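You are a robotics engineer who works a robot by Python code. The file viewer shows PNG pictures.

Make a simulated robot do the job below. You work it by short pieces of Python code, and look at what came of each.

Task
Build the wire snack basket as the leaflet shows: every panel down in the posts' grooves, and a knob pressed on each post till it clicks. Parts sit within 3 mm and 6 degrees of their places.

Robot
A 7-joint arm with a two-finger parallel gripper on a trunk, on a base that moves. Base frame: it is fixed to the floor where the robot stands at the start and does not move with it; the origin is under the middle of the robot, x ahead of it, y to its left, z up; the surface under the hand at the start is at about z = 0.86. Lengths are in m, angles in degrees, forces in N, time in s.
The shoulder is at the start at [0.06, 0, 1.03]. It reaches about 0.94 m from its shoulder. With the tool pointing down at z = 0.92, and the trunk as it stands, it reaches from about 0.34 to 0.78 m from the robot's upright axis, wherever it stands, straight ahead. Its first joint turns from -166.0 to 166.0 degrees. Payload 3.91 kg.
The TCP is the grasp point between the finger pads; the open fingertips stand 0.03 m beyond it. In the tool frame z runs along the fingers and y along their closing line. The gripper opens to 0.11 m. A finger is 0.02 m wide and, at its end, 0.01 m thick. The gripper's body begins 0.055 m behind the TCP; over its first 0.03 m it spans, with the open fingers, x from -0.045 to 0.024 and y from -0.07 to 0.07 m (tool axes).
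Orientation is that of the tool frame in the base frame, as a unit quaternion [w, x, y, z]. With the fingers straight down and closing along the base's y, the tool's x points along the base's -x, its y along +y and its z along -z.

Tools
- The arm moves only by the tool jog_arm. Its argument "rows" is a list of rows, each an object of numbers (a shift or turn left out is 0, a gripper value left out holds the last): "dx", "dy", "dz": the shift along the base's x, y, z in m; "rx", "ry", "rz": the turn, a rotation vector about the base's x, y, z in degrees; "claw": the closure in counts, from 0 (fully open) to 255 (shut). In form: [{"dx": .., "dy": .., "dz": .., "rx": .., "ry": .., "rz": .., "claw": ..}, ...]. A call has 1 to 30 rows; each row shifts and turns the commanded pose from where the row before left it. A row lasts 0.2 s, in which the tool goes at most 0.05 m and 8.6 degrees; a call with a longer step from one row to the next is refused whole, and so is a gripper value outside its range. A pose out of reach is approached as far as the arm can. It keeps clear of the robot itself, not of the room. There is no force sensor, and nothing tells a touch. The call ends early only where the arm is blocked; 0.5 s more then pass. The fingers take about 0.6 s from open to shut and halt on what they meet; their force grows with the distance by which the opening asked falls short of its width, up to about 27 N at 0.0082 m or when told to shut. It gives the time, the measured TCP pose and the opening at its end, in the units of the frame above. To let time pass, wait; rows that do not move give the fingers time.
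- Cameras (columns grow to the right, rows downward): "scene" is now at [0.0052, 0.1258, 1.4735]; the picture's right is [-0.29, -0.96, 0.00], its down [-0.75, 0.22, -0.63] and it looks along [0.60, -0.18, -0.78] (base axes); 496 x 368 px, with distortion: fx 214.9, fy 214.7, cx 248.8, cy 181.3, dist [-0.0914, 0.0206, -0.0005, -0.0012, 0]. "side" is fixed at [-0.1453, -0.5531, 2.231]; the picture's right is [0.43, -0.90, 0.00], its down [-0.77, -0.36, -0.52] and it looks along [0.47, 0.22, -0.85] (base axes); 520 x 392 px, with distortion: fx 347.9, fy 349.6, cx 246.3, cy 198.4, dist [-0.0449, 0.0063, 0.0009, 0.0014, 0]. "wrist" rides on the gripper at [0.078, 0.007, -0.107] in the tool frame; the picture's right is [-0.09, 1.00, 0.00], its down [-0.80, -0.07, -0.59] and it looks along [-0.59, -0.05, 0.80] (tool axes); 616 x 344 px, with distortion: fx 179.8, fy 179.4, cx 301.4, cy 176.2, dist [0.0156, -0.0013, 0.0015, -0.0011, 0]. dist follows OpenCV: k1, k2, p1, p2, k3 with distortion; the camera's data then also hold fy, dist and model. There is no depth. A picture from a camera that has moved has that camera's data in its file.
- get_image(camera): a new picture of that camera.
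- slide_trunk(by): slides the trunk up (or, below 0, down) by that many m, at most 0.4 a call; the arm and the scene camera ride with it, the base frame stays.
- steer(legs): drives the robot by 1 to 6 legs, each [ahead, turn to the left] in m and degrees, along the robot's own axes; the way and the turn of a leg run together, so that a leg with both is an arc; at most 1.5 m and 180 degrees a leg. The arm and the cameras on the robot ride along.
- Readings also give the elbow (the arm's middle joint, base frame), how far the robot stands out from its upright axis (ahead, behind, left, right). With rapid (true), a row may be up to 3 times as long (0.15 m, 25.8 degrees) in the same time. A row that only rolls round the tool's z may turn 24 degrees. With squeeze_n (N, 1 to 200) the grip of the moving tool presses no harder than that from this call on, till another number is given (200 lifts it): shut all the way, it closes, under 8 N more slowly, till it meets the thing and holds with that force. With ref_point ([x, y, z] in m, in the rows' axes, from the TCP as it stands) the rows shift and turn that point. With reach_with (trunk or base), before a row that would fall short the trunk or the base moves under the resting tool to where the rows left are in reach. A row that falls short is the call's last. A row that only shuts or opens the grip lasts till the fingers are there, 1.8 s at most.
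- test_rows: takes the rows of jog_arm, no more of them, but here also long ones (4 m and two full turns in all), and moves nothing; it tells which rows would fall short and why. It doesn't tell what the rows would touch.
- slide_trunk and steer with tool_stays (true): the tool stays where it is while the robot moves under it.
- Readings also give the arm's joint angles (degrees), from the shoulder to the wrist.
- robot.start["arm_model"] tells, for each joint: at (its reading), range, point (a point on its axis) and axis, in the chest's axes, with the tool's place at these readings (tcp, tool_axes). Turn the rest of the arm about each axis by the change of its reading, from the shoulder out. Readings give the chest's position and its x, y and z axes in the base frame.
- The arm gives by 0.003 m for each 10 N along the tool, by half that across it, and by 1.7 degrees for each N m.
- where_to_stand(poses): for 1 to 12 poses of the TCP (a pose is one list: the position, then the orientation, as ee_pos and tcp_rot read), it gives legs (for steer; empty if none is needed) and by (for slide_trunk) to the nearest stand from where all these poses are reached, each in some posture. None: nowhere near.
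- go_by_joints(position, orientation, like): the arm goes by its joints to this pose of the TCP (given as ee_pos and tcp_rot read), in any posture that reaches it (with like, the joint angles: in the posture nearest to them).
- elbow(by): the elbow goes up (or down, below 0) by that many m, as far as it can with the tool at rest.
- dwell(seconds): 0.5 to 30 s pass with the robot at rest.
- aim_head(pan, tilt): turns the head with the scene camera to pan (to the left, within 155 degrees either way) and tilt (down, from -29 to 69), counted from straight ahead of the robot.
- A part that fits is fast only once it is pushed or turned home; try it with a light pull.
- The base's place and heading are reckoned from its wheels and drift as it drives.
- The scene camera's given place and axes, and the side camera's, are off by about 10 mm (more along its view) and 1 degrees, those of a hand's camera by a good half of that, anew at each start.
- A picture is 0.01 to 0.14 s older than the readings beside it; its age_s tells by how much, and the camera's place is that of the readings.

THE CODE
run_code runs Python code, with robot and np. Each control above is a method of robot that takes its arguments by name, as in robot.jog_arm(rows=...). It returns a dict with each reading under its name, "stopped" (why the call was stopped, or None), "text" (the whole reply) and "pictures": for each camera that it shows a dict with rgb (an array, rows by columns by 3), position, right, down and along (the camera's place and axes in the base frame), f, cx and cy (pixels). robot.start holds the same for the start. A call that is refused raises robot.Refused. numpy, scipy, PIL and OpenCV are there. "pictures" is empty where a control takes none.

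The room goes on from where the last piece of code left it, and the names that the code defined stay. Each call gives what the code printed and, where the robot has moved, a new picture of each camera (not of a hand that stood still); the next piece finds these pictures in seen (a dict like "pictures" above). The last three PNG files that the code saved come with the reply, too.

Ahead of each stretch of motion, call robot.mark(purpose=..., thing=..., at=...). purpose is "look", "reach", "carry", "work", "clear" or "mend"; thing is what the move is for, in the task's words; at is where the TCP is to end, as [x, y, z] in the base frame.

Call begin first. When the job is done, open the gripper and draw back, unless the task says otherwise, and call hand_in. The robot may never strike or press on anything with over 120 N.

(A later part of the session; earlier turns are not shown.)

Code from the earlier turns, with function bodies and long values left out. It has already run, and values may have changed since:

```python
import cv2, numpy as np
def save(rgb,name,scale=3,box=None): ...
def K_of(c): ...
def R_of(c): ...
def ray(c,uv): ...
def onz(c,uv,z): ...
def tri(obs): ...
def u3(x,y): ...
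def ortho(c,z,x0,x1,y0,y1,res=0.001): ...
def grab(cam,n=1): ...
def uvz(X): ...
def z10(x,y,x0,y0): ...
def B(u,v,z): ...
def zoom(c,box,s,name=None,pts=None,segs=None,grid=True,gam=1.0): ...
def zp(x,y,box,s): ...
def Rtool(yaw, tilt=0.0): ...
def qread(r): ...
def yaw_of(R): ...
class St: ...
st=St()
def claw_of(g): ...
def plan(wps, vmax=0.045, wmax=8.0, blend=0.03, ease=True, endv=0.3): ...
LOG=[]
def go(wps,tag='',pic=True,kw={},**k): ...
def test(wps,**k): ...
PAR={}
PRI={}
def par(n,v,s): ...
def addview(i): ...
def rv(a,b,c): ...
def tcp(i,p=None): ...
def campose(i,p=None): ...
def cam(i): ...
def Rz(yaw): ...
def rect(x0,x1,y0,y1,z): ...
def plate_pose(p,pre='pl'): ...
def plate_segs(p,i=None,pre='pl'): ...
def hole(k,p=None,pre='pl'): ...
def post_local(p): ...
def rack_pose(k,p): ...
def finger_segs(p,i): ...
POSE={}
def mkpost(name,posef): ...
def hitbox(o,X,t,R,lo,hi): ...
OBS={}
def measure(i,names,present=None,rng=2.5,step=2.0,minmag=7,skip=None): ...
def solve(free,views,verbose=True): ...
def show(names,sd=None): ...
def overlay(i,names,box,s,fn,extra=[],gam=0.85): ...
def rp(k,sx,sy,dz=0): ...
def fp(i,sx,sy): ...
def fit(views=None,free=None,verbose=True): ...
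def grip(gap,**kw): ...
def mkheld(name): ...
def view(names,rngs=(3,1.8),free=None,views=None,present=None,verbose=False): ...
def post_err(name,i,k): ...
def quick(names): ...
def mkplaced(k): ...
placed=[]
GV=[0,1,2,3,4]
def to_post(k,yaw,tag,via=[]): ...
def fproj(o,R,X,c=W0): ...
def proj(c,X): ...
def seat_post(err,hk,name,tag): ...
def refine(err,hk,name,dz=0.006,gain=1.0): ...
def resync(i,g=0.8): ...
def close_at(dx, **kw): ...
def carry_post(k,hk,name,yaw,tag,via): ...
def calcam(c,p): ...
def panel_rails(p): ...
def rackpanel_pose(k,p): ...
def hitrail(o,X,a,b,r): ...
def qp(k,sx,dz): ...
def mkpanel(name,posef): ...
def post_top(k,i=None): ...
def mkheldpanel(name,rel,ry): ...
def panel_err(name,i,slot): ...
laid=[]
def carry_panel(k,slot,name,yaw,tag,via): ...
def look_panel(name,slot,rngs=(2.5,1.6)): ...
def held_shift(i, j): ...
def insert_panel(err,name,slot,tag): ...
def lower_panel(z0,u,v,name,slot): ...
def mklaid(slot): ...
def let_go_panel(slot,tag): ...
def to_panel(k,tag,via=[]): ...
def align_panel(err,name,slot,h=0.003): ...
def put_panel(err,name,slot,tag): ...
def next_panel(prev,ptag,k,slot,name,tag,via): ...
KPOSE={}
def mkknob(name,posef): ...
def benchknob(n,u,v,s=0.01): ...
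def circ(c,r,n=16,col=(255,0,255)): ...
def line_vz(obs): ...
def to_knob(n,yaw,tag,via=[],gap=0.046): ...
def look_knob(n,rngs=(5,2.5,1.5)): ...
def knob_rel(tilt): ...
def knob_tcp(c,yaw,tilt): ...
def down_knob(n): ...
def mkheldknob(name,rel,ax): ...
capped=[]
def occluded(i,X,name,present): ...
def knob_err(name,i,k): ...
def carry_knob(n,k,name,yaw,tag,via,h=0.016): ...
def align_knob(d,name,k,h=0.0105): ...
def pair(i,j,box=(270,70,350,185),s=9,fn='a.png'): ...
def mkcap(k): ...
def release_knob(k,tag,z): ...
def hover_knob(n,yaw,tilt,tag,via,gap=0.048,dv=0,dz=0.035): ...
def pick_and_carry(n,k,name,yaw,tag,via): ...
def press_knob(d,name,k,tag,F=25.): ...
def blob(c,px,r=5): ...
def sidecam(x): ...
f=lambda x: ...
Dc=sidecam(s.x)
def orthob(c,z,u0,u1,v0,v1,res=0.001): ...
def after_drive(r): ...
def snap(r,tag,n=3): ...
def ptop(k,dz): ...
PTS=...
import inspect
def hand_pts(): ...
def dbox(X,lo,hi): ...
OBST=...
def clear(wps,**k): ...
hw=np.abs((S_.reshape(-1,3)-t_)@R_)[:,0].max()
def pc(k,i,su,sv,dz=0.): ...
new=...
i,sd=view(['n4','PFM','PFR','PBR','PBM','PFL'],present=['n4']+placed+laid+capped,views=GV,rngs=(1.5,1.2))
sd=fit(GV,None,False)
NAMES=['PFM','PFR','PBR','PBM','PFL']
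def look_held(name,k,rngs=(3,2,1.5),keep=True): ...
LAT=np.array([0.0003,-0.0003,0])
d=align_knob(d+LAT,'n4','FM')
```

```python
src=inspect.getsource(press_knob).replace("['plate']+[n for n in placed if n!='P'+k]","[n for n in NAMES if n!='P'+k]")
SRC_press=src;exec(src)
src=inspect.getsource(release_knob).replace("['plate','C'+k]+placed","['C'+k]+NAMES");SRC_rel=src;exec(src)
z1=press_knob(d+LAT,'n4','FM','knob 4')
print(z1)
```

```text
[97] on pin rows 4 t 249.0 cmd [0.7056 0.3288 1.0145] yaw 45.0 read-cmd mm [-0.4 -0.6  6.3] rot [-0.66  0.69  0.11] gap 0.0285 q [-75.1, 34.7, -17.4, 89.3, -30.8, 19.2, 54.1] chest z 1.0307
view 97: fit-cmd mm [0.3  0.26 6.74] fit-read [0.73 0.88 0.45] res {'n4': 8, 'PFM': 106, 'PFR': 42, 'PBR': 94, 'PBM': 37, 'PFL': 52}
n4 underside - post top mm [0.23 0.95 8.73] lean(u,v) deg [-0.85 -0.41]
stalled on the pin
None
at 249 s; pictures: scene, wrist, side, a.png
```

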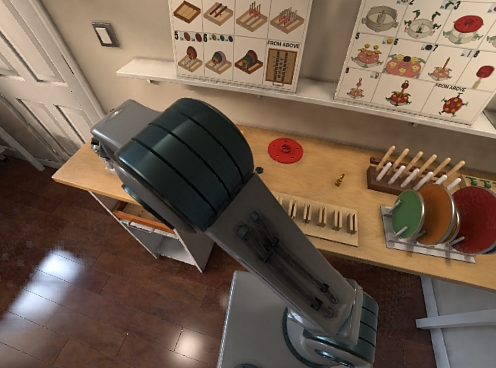

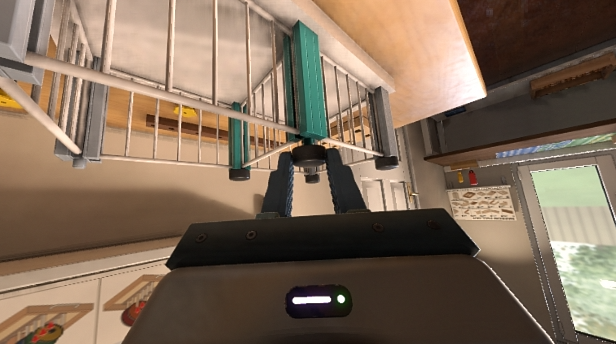

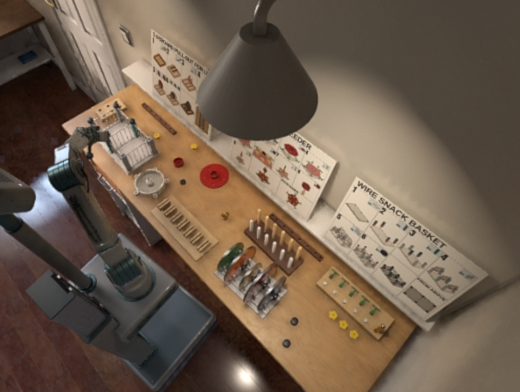

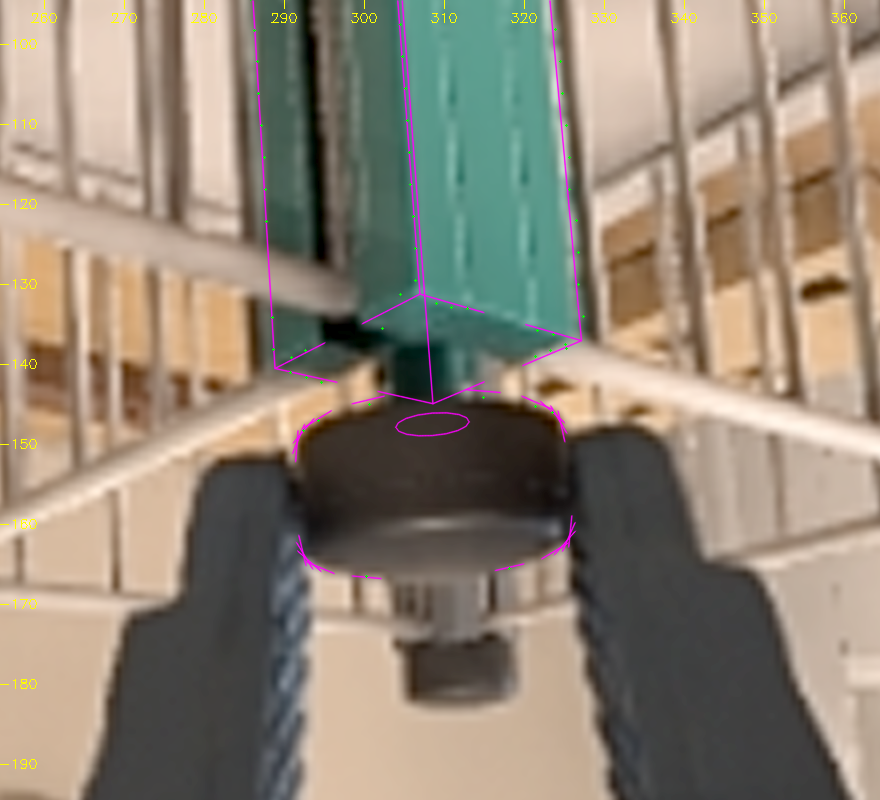

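```python
pair(96,97,(285,122,335,172),14,'a.png')
P0=dict(PAR)
def trial(i,names,free=[]):
    keep={k:OBS.pop(k) for k in list(OBS) if k[0]==i and k[1] not in names}
    pts=list(PTS);PTS.clear()
    for n in 'uvz': PRI[f'v{i}_{n}']=(PRI[f'v{i}_{n}'][0],0.005)
    sd=fit([i],free,False);e=knob_err('n4',i,'FM');print('    ',i,names,'depth %.2f lat %.2f'%(707*(e[0]+e[1]),707*(e[0]-e[1])),'sd',np.round([1000*sd[f'v{i}_{n}'] for n in 'uvz'],2),'fit-read',np.round(1000*(uvz(tcp(i)[0])[0]-LOG[i]['p']),2))
    for n in 'uvz': PRI[f'v{i}_{n}']=(PRI[f'v{i}_{n}'][0],0.0006)
    OBS.update(keep);PTS.extend(pts);PAR.update(P0)
for i in(95,96,97):
    for names in(['PFM'],['PFM','PFL','PBM'],['PFM','PBR'],['PFM','PFR'],NAMES): trial(i,names)
# knob in the hand
for i in(94,95,96,97):
    im=LOG[i]['cam']['rgb'].astype(float).mean(2);print(i,np.round(im[140:170,306:311].mean(1)).astype(int).tolist())
```

```text
n4 underside - post top mm [-2.43 -0.96 16.15] lean(u,v) deg [-0.57 -0.24]
     95 ['PFM'] depth -2.40 lat -1.04 sd [0.28 0.29 0.25] fit-read [-0.4  -0.6  -1.04]
n4 underside - post top mm [-2.45 -1.06 16.2 ] lean(u,v) deg [-0.54 -0.24]
     95 ['PFM', 'PFL', 'PBM'] depth -2.49 lat -0.98 sd [0.17 0.17 0.16] fit-read [-0.43 -0.68 -0.98]
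n4 underside - post top mm [-2.33 -1.03 16.32] lean(u,v) deg [-0.5  -0.26]
     95 ['PFM', 'PBR'] depth -2.38 lat -0.92 sd [0.19 0.15 0.15] fit-read [-0.29 -0.66 -0.86]
n4 underside - post top mm [-2.33 -0.88 16.25] lean(u,v) deg [-0.5  -0.19]
     95 ['PFM', 'PFR'] depth -2.27 lat -1.03 sd [0.08 0.12 0.08] fit-read [-0.27 -0.48 -0.92]
n4 underside - post top mm [-2.33 -1.04 16.23] lean(u,v) deg [-0.49 -0.26]
     95 ['PFM', 'PFR', 'PBR', 'PBM', 'PFL'] depth -2.38 lat -0.92 sd [0.05 0.07 0.07] fit-read [-0.29 -0.66 -0.94]
n4 underside - post top mm [ 0.28  1.05 10.28] lean(u,v) deg [-0.57 -0.25]
     96 ['PFM'] depth 0.94 lat -0.54 sd [0.27 0.28 0.23] fit-read [ 0.74  1.47 -0.82]
n4 underside - post top mm [ 0.18  0.87 10.4 ] lean(u,v) deg [-0.55 -0.25]
     96 ['PFM', 'PFL', 'PBM'] depth 0.74 lat -0.49 sd [0.17 0.17 0.16] fit-read [ 0.63  1.3  -0.69]
n4 underside - post top mm [-0.37  0.34 10.95] lean(u,v) deg [-0.55 -0.29]
     96 ['PFM', 'PBR'] depth -0.02 lat -0.50 sd [0.19 0.15 0.14] fit-read [ 0.12  0.72 -0.15]
n4 underside - post top mm [-0.15  0.58 10.79] lean(u,v) deg [-0.56 -0.26]
     96 ['PFM', 'PFR'] depth 0.31 lat -0.52 sd [0.1  0.13 0.09] fit-read [ 0.31  1.   -0.3 ]
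n4 underside - post top mm [-0.21  0.38 10.8 ] lean(u,v) deg [-0.5  -0.27]
     96 ['PFM', 'PFR', 'PBR', 'PBM', 'PFL'] depth 0.12 lat -0.41 sd [0.08 0.08 0.08] fit-read [ 0.3   0.77 -0.28]
n4 underside - post top mm [0.71 1.58 8.13] lean(u,v) deg [-0.94 -0.41]
     97 ['PFM'] depth 1.61 lat -0.62 sd [0.27 0.27 0.23] fit-read [ 1.13  1.53 -0.17]
n4 underside - post top mm [0.55 1.38 8.29] lean(u,v) deg [-0.94 -0.42]
     97 ['PFM', 'PFL', 'PBM'] depth 1.36 lat -0.59 sd [0.17 0.17 0.16] fit-read [ 0.96  1.34 -0.01]
n4 underside - post top mm [0.02 0.85 8.8 ] lean(u,v) deg [-0.92 -0.46]
     97 ['PFM', 'PBR'] depth 0.61 lat -0.59 sd [0.18 0.15 0.14] fit-read [0.48 0.75 0.49]
n4 underside - post top mm [0.16 0.95 8.79] lean(u,v) deg [-0.92 -0.45]
     97 ['PFM', 'PFR'] depth 0.79 lat -0.56 sd [0.09 0.12 0.09] fit-read [0.59 0.89 0.48]
n4 underside - post top mm [0.24 0.97 8.74] lean(u,v) deg [-0.85 -0.41]
     97 ['PFM', 'PFR', 'PBR', 'PBM', 'PFL'] depth 0.85 lat -0.52 sd [0.06 0.07 0.08] fit-read [0.73 0.9  0.46]
94 [70, 69, 73, 80, 22, 11, 14, 16, 16, 17, 17, 18, 18, 19, 22, 21, 21, 23, 34, 52, 51, 38, 38, 38, 39, 41, 44, 50, 59, 61]
95 [46, 61, 93, 109, 24, 25, 27, 26, 25, 24, 24, 24, 24, 25, 25, 25, 25, 25, 33, 77, 63, 51, 51, 54, 58, 65, 76, 87, 53, 73]
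96 [22, 20, 20, 20, 18, 27, 26, 25, 24, 23, 23, 23, 24, 24, 24, 25, 24, 25, 33, 76, 62, 50, 50, 53, 57, 64, 74, 86, 71, 65]
97 [13, 13, 13, 13, 12, 20, 24, 25, 25, 26, 26, 27, 27, 27, 25, 26, 24, 24, 24, 37, 93, 52, 47, 50, 53, 61, 74, 86, 65, 59]
at 249 s; pictures: a.png
```

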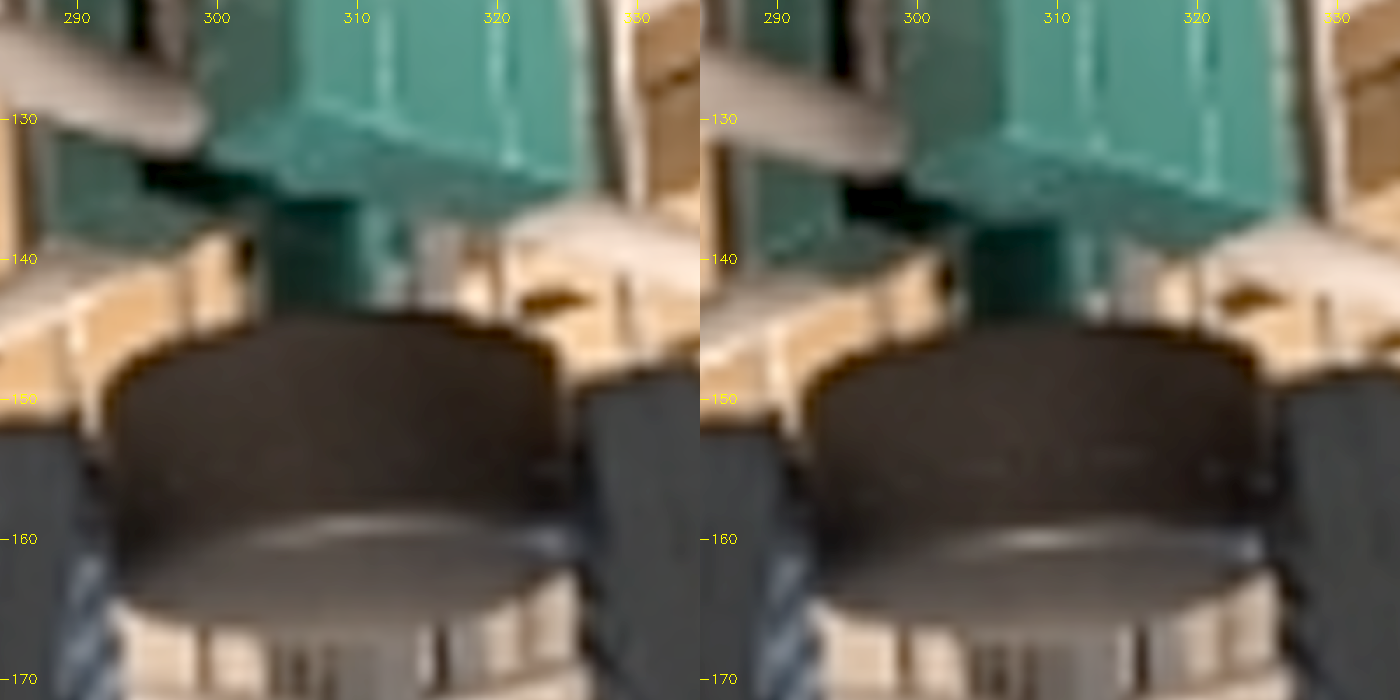

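```python
robot.mark(purpose='mend',thing='knob 4: centre it on the pin',at=B(st.p[0]-0.0012,st.p[1]-0.0012,1.023).tolist())
go([(None,None,1.0215),(st.p[0]-0.0010,st.p[1]-0.0014,1.0232)],'lift',vmax=0.006,blend=0.001)
d=look_held('n4','FM',(2,1.5),keep=False);i=len(LOG)-1
P0=dict(PAR)
for names in(['PFM'],['PFM','PFL','PBM'],['PFM','PBR'],['PFM','PFR']): trial(i,names)
pair(96,i,(285,122,335,172),14,'b.png')
im=LOG[i]['cam']['rgb'].astype(float).mean(2);print(i,np.round(im[140:170,306:311].mean(1)).astype(int).tolist())
```

```text
[98] lift rows 3 t 250.0 cmd [0.7046 0.3274 1.0232] yaw 45.0 read-cmd mm [-0.3 -0.8 -0.2] rot [-0.16 -0.07  0.11] gap 0.0284 q [-74.6, 34.1, -16.5, 89.2, -30.3, 20.5, 53.2] chest z 1.0299
view 98: fit-cmd mm [-0.35 -0.07  0.12] fit-read [-0.09  0.76  0.32] res {'n4': 8, 'PFM': 102, 'PFR': 66, 'PBR': 87, 'PBM': 40, 'PFL': 50}
n4 underside - post top mm [-1.71 -1.01 10.6 ] lean(u,v) deg [-0.23 -0.05]
n4 underside - post top mm [-1.23 -0.6  10.17] lean(u,v) deg [-0.21 -0.03]
     98 ['PFM'] depth -1.29 lat -0.45 sd [0.28 0.29 0.25] fit-read [ 0.41  1.17 -0.1 ]
n4 underside - post top mm [-1.4  -0.8  10.32] lean(u,v) deg [-0.21 -0.04]
     98 ['PFM', 'PFL', 'PBM'] depth -1.55 lat -0.42 sd [0.17 0.17 0.17] fit-read [0.25 0.97 0.04]
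n4 underside - post top mm [-1.38 -0.86 10.46] lean(u,v) deg [-0.15 -0.03]
     98 ['PFM', 'PBR'] depth -1.58 lat -0.36 sd [0.19 0.15 0.15] fit-read [0.29 0.91 0.2 ]
n4 underside - post top mm [-1.7  -1.04 10.67] lean(u,v) deg [-0.23 -0.02]
     98 ['PFM', 'PFR'] depth -1.94 lat -0.46 sd [0.09 0.12 0.09] fit-read [-0.07  0.73  0.39]
98 [17, 17, 17, 17, 17, 23, 28, 27, 27, 28, 28, 27, 27, 27, 25, 25, 25, 24, 24, 36, 91, 52, 46, 50, 53, 61, 73, 87, 73, 66]
at 250 s; pictures: scene, wrist, side, a.png, b.png
```

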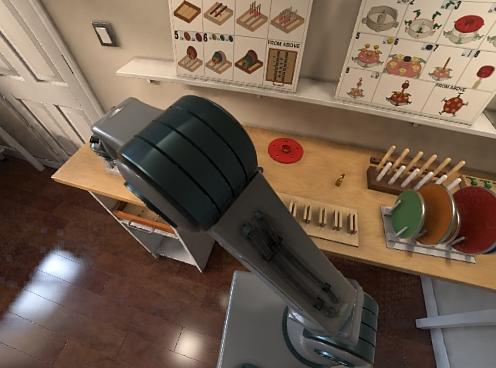

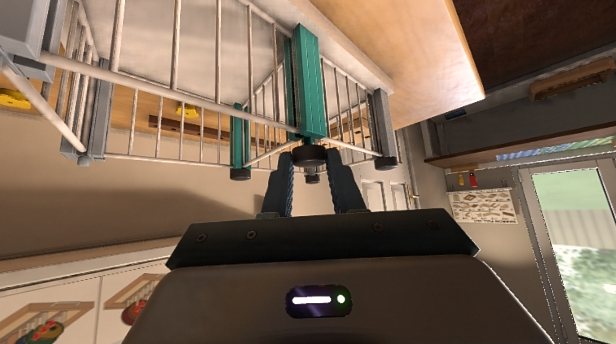

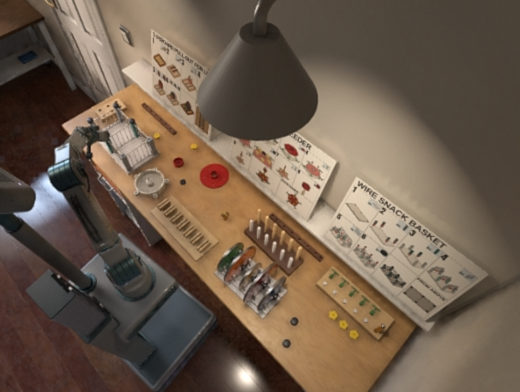

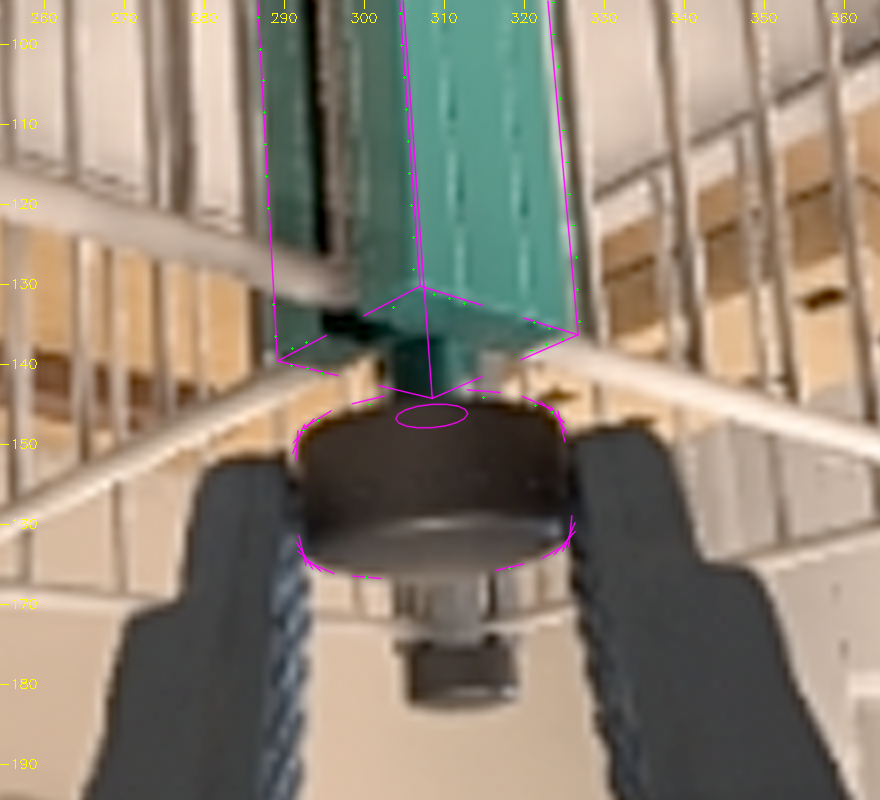

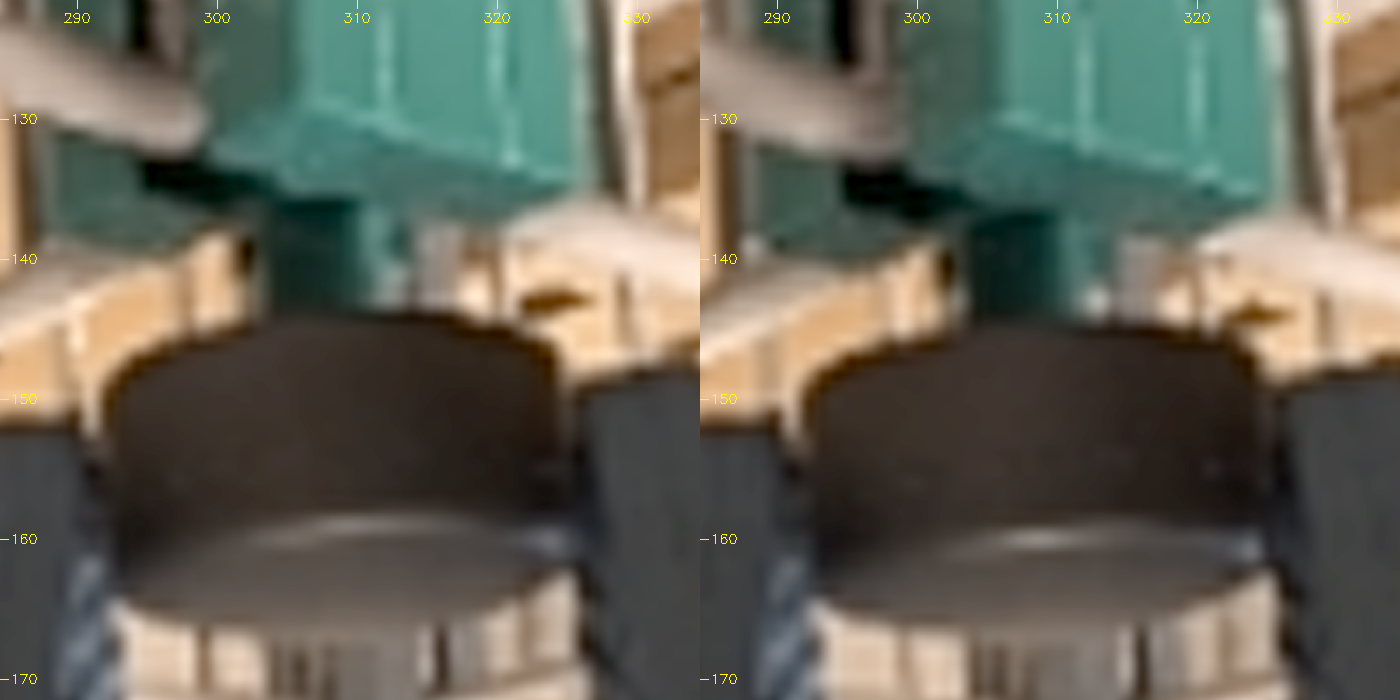

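```python
zs=st.p[2]-0.0105
uk,vk=st.p[0]+0.0002,st.p[1]+0.0003
robot.mark(purpose='work',thing='knob 4: press on the post',at=B(uk,vk,zs).tolist())
go([(uk,vk,zs+0.008),(uk,vk,zs+0.004)],'on pin',vmax=0.003,blend=0.001)
d=look_held('n4','FM',(2,1.5),keep=False);i=len(LOG)-1
pair(98,i,(285,122,335,172),14,'b.png')
```

```text
[99] on pin rows 4 t 250.9 cmd [0.7048 0.3277 1.0167] yaw 45.0 read-cmd mm [0.9 0.3 1.1] rot [-0.26  0.17  0.03] gap 0.0284 q [-74.9, 34.7, -17.0, 89.5, -30.5, 19.7, 53.8] chest z 1.0299
view 99: fit-cmd mm [0.74 0.35 0.37] fit-read [-0.19  0.09 -0.73] res {'n4': 8, 'PFM': 100, 'PFR': 53, 'PBR': 94, 'PBM': 37, 'PFL': 52}
n4 underside - post top mm [-0.45 -0.3   4.34] lean(u,v) deg [-0.16 -0.04]
at 251 s; pictures: scene, wrist, side, a.png, b.png
```

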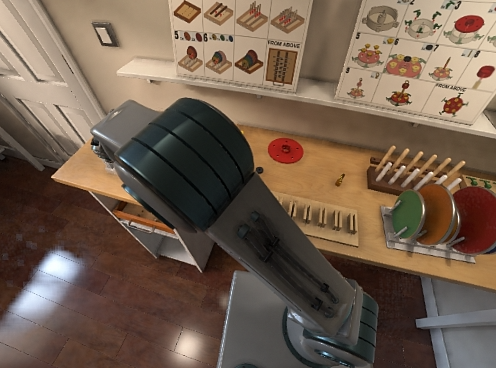

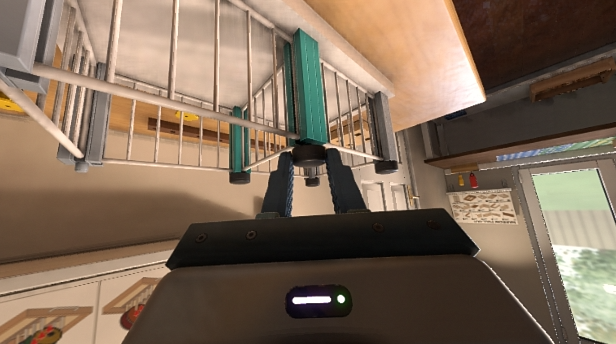

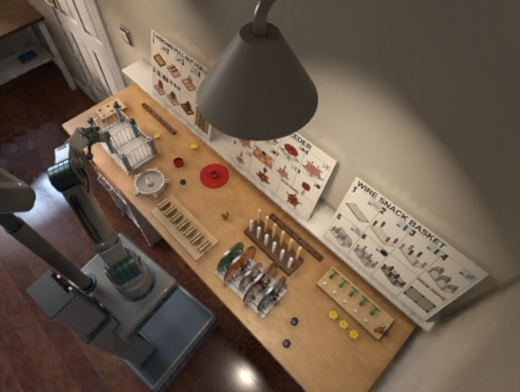

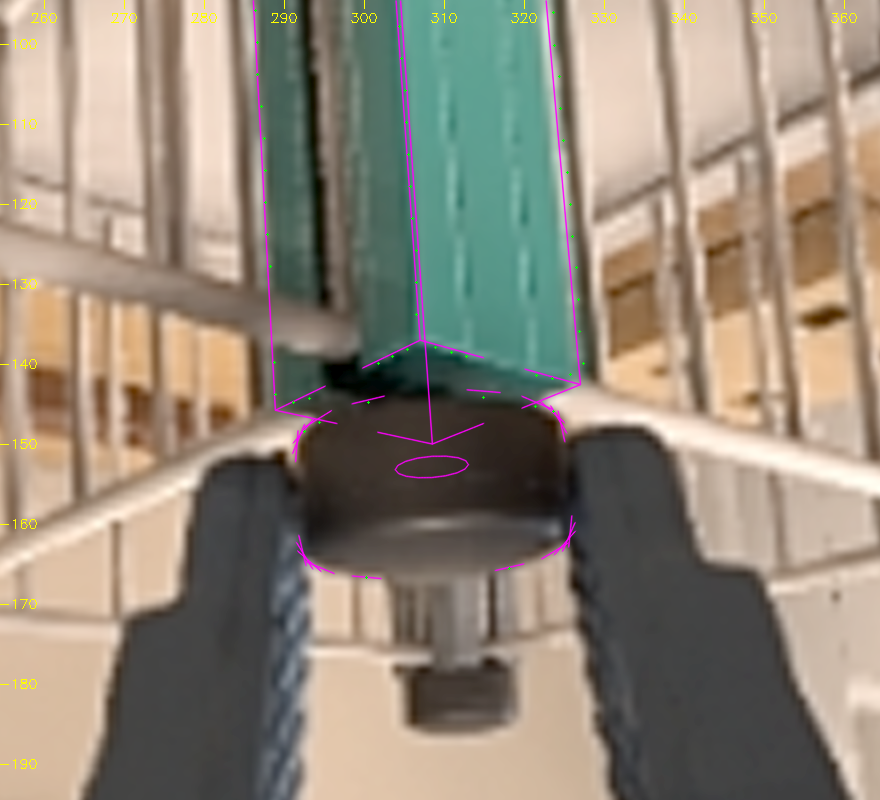

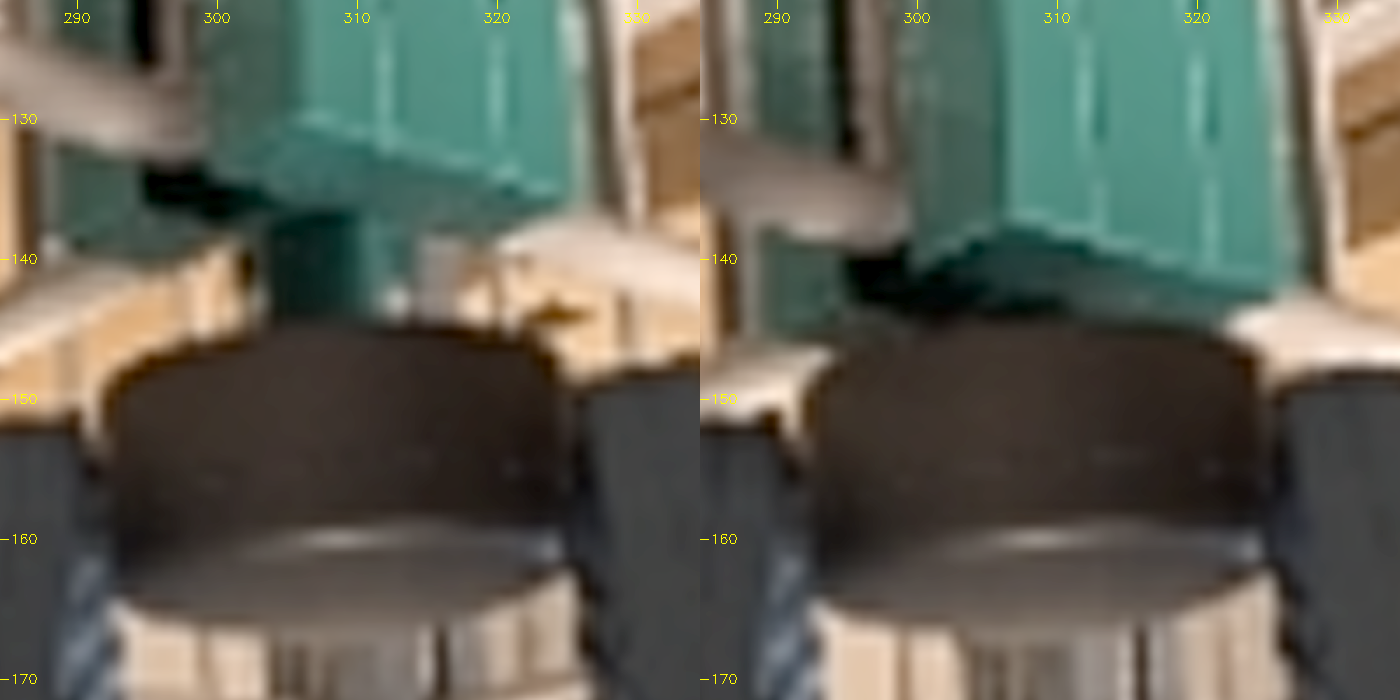

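```python
def finish_press(uk,vk,zs,name,k,tag,F=25.):
    a=uvz(Rtool(st.yaw,st.tilt).apply([0,0,1]))[0];f=np.array([0,0,-F]);give=0.00015*f+0.00015*(f@a)*a;give[2]-=0.0004
    go([(uk,vk,zs+0.0005),(uk+give[0],vk+give[1],zs+give[2])],'press',vmax=0.004,blend=0.001);d=look_held(name,k,(2,1.5),keep=False);ip=len(LOG)-1
    if d[2]>0.003: print('stalled'); return None
    z1=zs+min(d[2],0.0)
    robot.mark(purpose='work',thing=tag+': light pull',at=B(uk,vk,z1+0.004).tolist())
    go([(uk,vk,z1),(uk,vk,z1+0.004)],'pull',vmax=0.006,blend=0.001);iq=len(LOG)-1
    view([n for n in NAMES if n!='P'+k],present=placed+laid+capped+[name],views=[iq],free=[]);knob_err(name,iq,k)
    pair(ip,iq,(275,110,345,185),11); return z1
z1=finish_press(uk+0.0003,vk+0.0002,zs-0.0002,'n4','FM','knob 4')
pair(len(LOG)-2,len(LOG)-1,(270,10,350,185),6,'b.png')
```

```text
[100] press rows 4 t 251.8 cmd [0.7064 0.3292 1.0064] yaw 45.0 read-cmd mm [-1.1 -1.1  7.4] rot [-0.57  0.45  0.19] gap 0.0284 q [-75.6, 35.4, -18.1, 89.8, -31.0, 18.4, 54.7] chest z 1.0303
view 100: fit-cmd mm [-1.14 -0.71  6.75] fit-read [-0.07  0.41 -0.64] res {'n4': 8, 'PFM': 87, 'PFR': 58, 'PBR': 91, 'PBM': 40, 'PFL': 52}
n4 underside - post top mm [-0.45  0.4   0.61] lean(u,v) deg [-0.65 -0.47]
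[101] pull rows 3 t 252.9 cmd [0.7051 0.3279 1.0165] yaw 45.0 read-cmd mm [ 0.6 -0.5  0.3] rot [-0.23  0.03 -0.01] gap 0.0284 q [-75.0, 34.8, -17.1, 89.6, -30.5, 19.5, 53.8] chest z 1.0288
view 101: fit-cmd mm [ 1.01  0.19 -0.78] fit-read [ 0.38  0.67 -1.08] res {'PFR': 57, 'PBR': 93, 'PBM': 37, 'PFL': 52}
n4 underside - post top mm [ 0.02 -0.13  2.99] lean(u,v) deg [-0.08 -0.16]
at 253 s; pictures: scene, wrist, side, a.png, b.png
```

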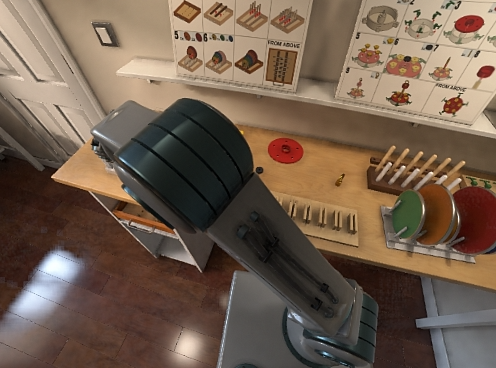

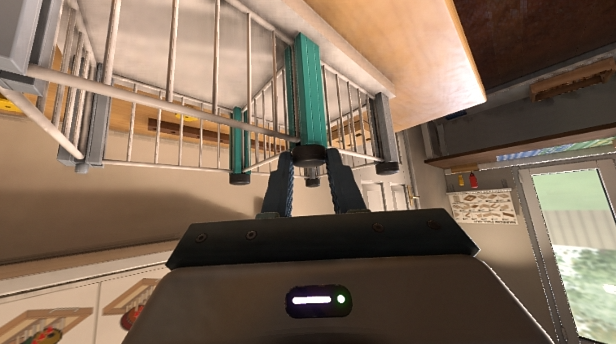

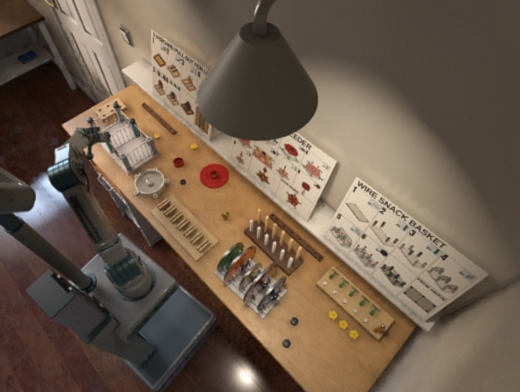

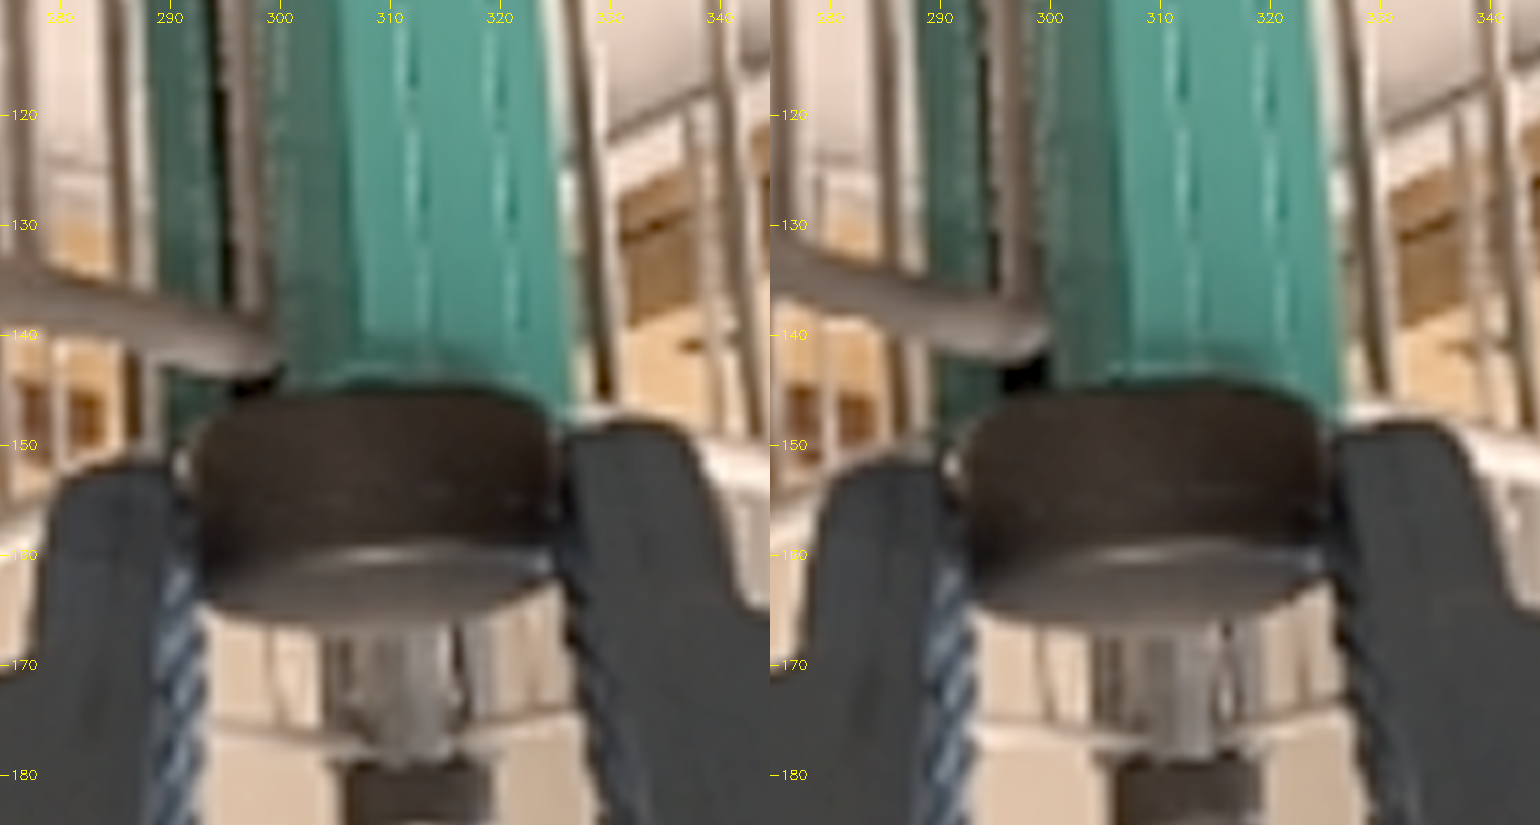

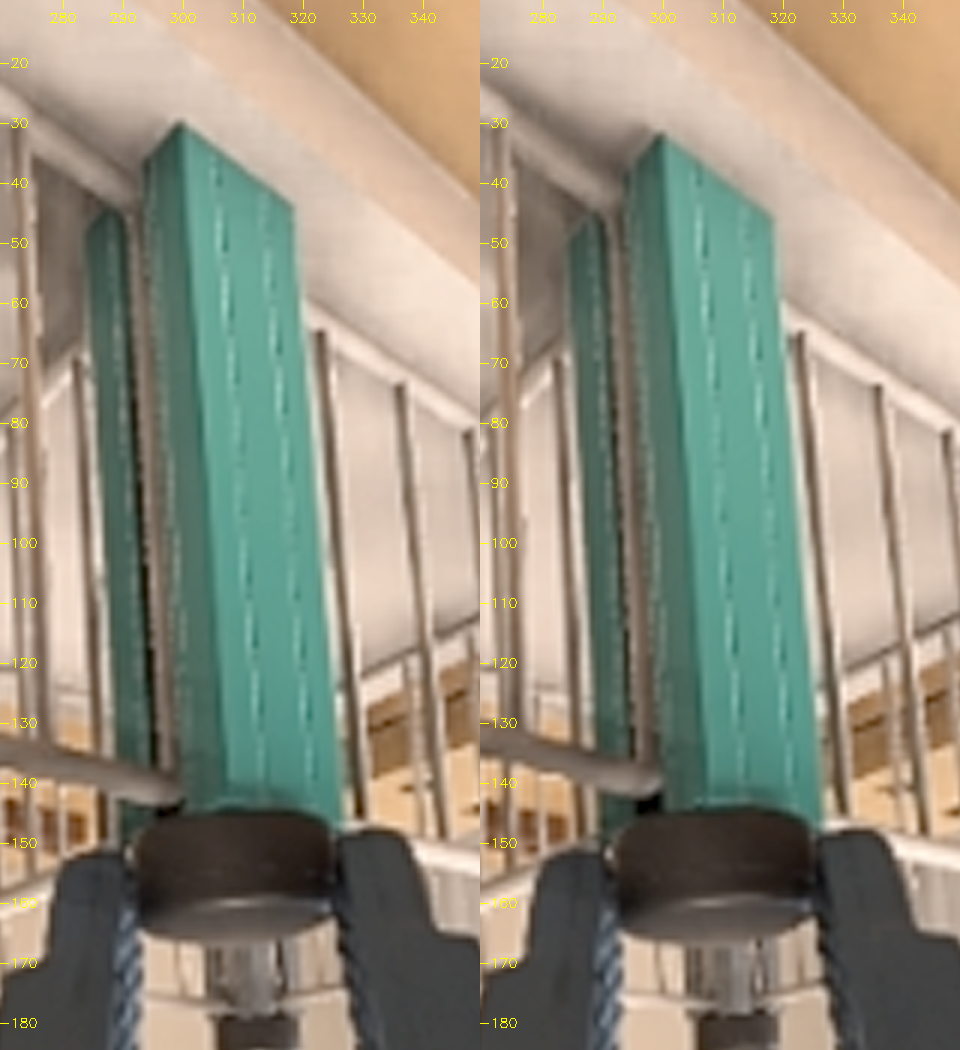

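```python
release_knob('FM','knob 4',z1-0.0015)
i=len(LOG)-1
pair(100,i,(270,10,350,185),6,'a.png')
```

```text
[102] reseat rows 2 t 253.7 cmd [0.7051 0.3279 1.011 ] yaw 45.0 read-cmd mm [-0.3 -1.   2.5] rot [-0.26  0.17  0.03] gap 0.0284 q [-75.6, 35.1, -17.8, 89.9, -30.8, 18.8, 54.5] chest z 1.0289
grip 0.0471 None t 254.4 read-cmd [-0.2 -1.1  0.1]
view 102: fit-cmd mm [-0.37 -0.28 -0.35] fit-read [-0.13  0.82 -0.45] res {'CFM': 19, 'PFM': 87, 'PFR': 65, 'PBR': 92, 'PBM': 39, 'PFL': 50}
CFM_dz -0.06
at 254 s; pictures: scene, wrist, side, b.png, a.png
```

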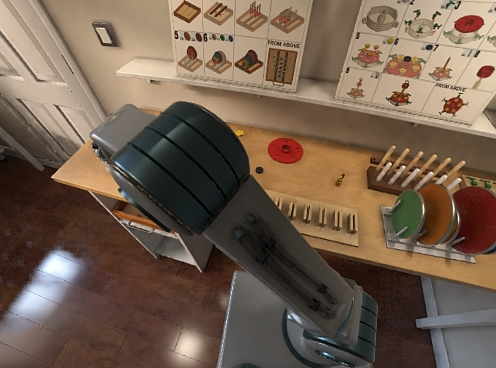

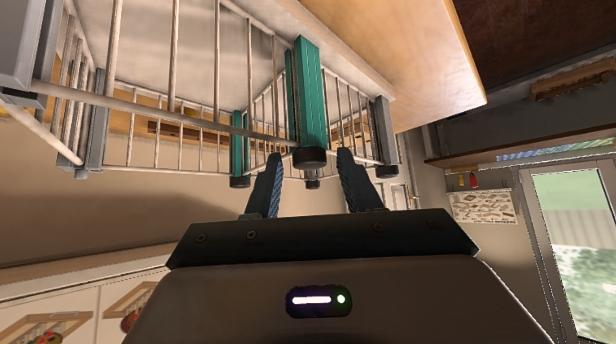

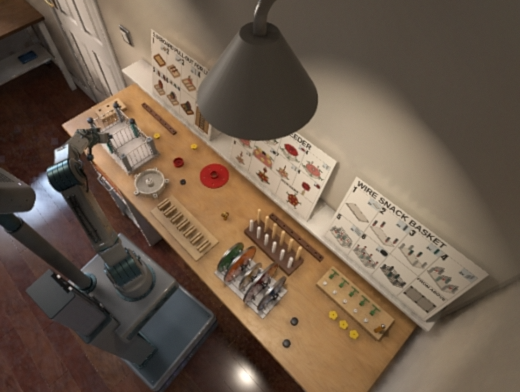

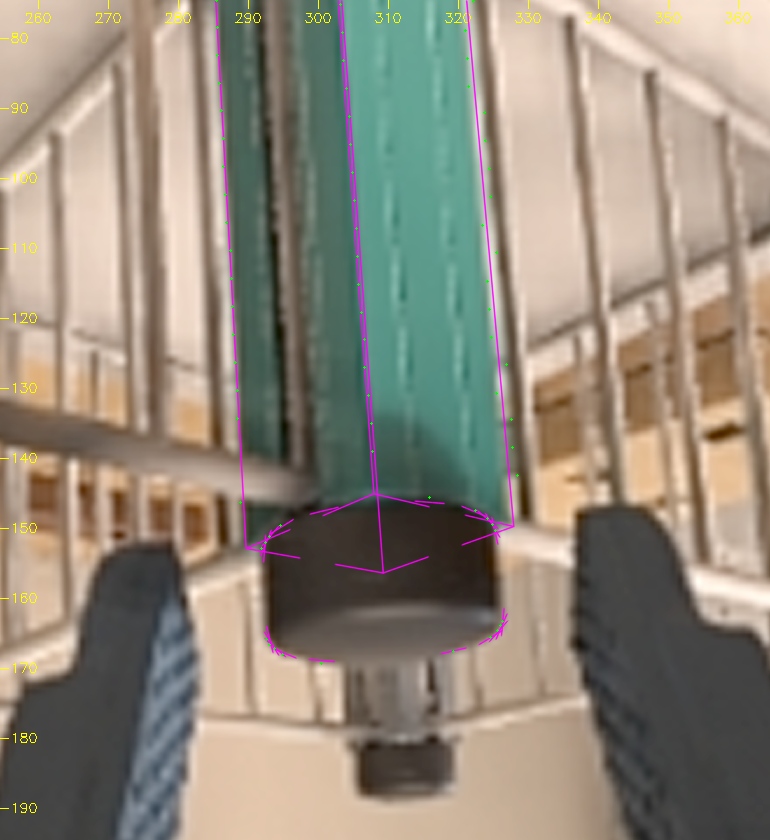

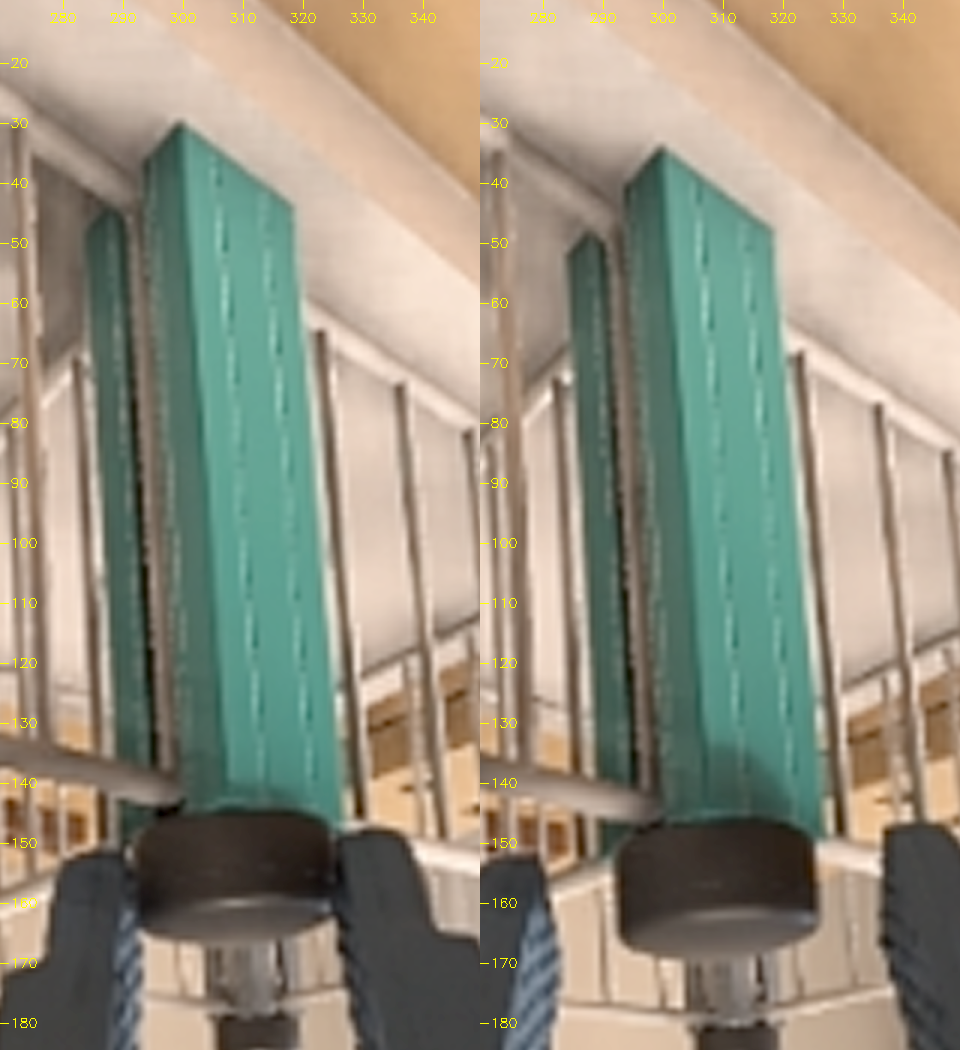

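```python
D=grab('side',5);Dn=dict(Dc);Dn['rgb']=D['rgb']
def to2(q):
    th=np.radians(PAR['p2_y']-PAR['pl_y']);r=np.array(q[:2])-[PAR['pl_u'],PAR['pl_v']]
    return np.array([PAR['p2_u']+r[0]*np.cos(th)+r[1]*np.sin(th),PAR['p2_v']+r[1]*np.cos(th)-r[0]*np.sin(th)])
for nm,px,z in[('K5',(294.3,321),0.866),('K6',(286.3,343.3),0.866),('rack FR',(264,317),0.865),('rack BR',(287.5,292.5),0.865),('rack FL',(215,273),0.865)]:
    q=uvz(onz(Dn,[px],z))[0];print(nm,q,to2(q))
zoom(Dn,(205,230,315,355),8,'a.png')
zoom(cam(92),(0,30,170,180),6,'b.png')
```

```text
K5 [-0.4738  0.4119  0.866 ] [-0.4642  0.4252]
K6 [-0.508   0.3316  0.866 ] [-0.4997  0.3455]
rack FR [-0.3837  0.3386  0.865 ] [-0.3753  0.3504]
rack BR [-0.3805  0.4732  0.865 ] [-0.3699  0.4849]
rack FL [-0.1217  0.3158  0.865 ] [-0.1137  0.3233]
at 254 s; pictures: a.png, b.png
```

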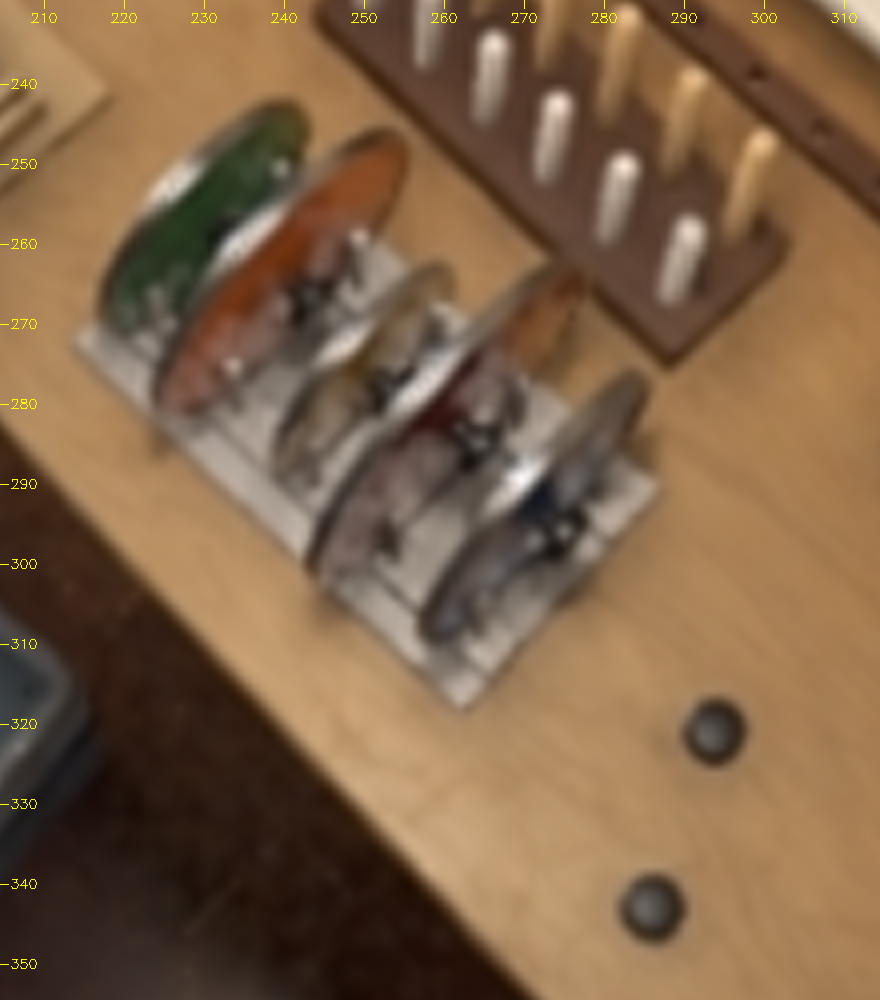

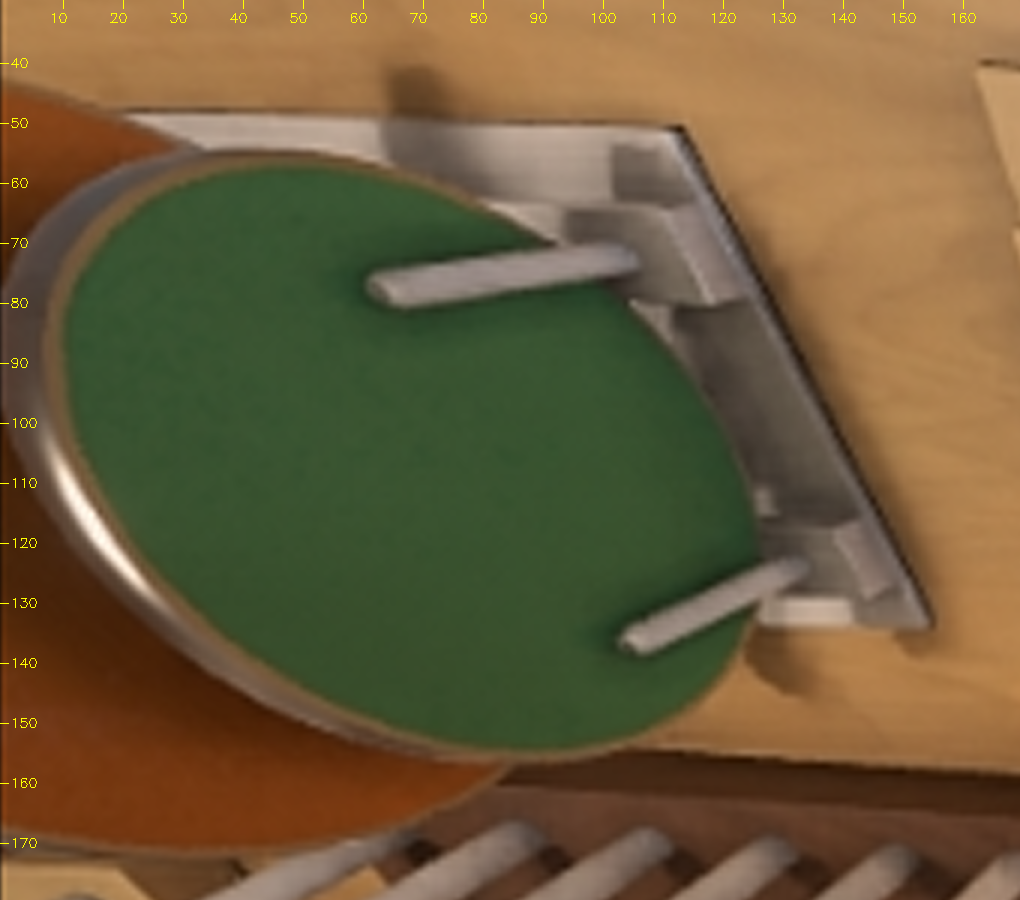

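```python
for nm,a,b in[('green',(217.3,270.5),(242,242.8)),('orange',(224.3,280.5),(254.7,246.5)),('red',(243.3,301),(277,262)),('last',(257.8,309.5),(284.8,276.5))]:
    r_=ray(Dn,[a,b]);ang=np.arccos(r_[0]@r_[1]);zc=0.96
    for _ in range(4):
        X=onz(Dn,[(np.array(a)+b)/2],zc)[0];Dm=2*np.linalg.norm(X-Dn['position'])*np.tan(ang/2);zc=0.868+Dm/2
    print(nm,'D',round(Dm,3),'centre',to2(uvz(X)[0]),'top',round(0.868+Dm,3))
q=uvz(onz(Dn,[(274.5,296.5)],0.96))[0];print('last lid knob',to2(q))
```

```text
green D 0.145 centre [-0.126   0.3969] top 1.013
orange D 0.175 centre [-0.178   0.4033] top 1.043
red D 0.191 centre [-0.2856  0.4114] top 1.059
last D 0.157 centre [-0.3419  0.4161] top 1.025
last lid knob [-0.3614  0.4124]
at 254 s; pictures: none, as the robot has not moved
```

```python
benchknob('K5',-0.4642,0.4252);benchknob('K6',-0.4997,0.3455)
OBST['lids']=((-0.375,0.31,0.85),(-0.11,0.51,1.062))
OBST['basket']=((0.55,0.325,0.85),(0.885,0.505,0.985))
g=knob_tcp(KPOSE['K5'](PAR,0)[0],0,0)
p0=st.p
W5=[(p0[0]-0.012,p0[1]-0.012,1.062),(0.5,0.365,1.11,30,None,28),(0.1,0.45,1.14,10,None,5),(-0.33,0.435,1.145,0,None,0),(g[0]-0.002,g[1],1.115,0,0.048,0)]
rows,T=plan(W5,vmax=0.047,blend=0.08);print(len(rows));clear(W5,vmax=0.047,blend=0.08)
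print(np.round(T[:4],4))
```

```text
28
  lids: 35 mm (25, (-0.01, 0.036, 0.03))
  basket: 5 mm (0, (0.01, -0.036, 0.03))
28 every row is in reach
[[  0.7051   0.3279   1.011   45.     144.      44.    ]
 [  0.6999   0.3227   1.033   45.     144.      44.    ]
 [  0.6684   0.3235   1.0639  42.9997 144.      41.8664]
 [  0.6255   0.3331   1.0787  39.7498 144.      38.3998]]
at 254 s; pictures: scene, wrist, side
```

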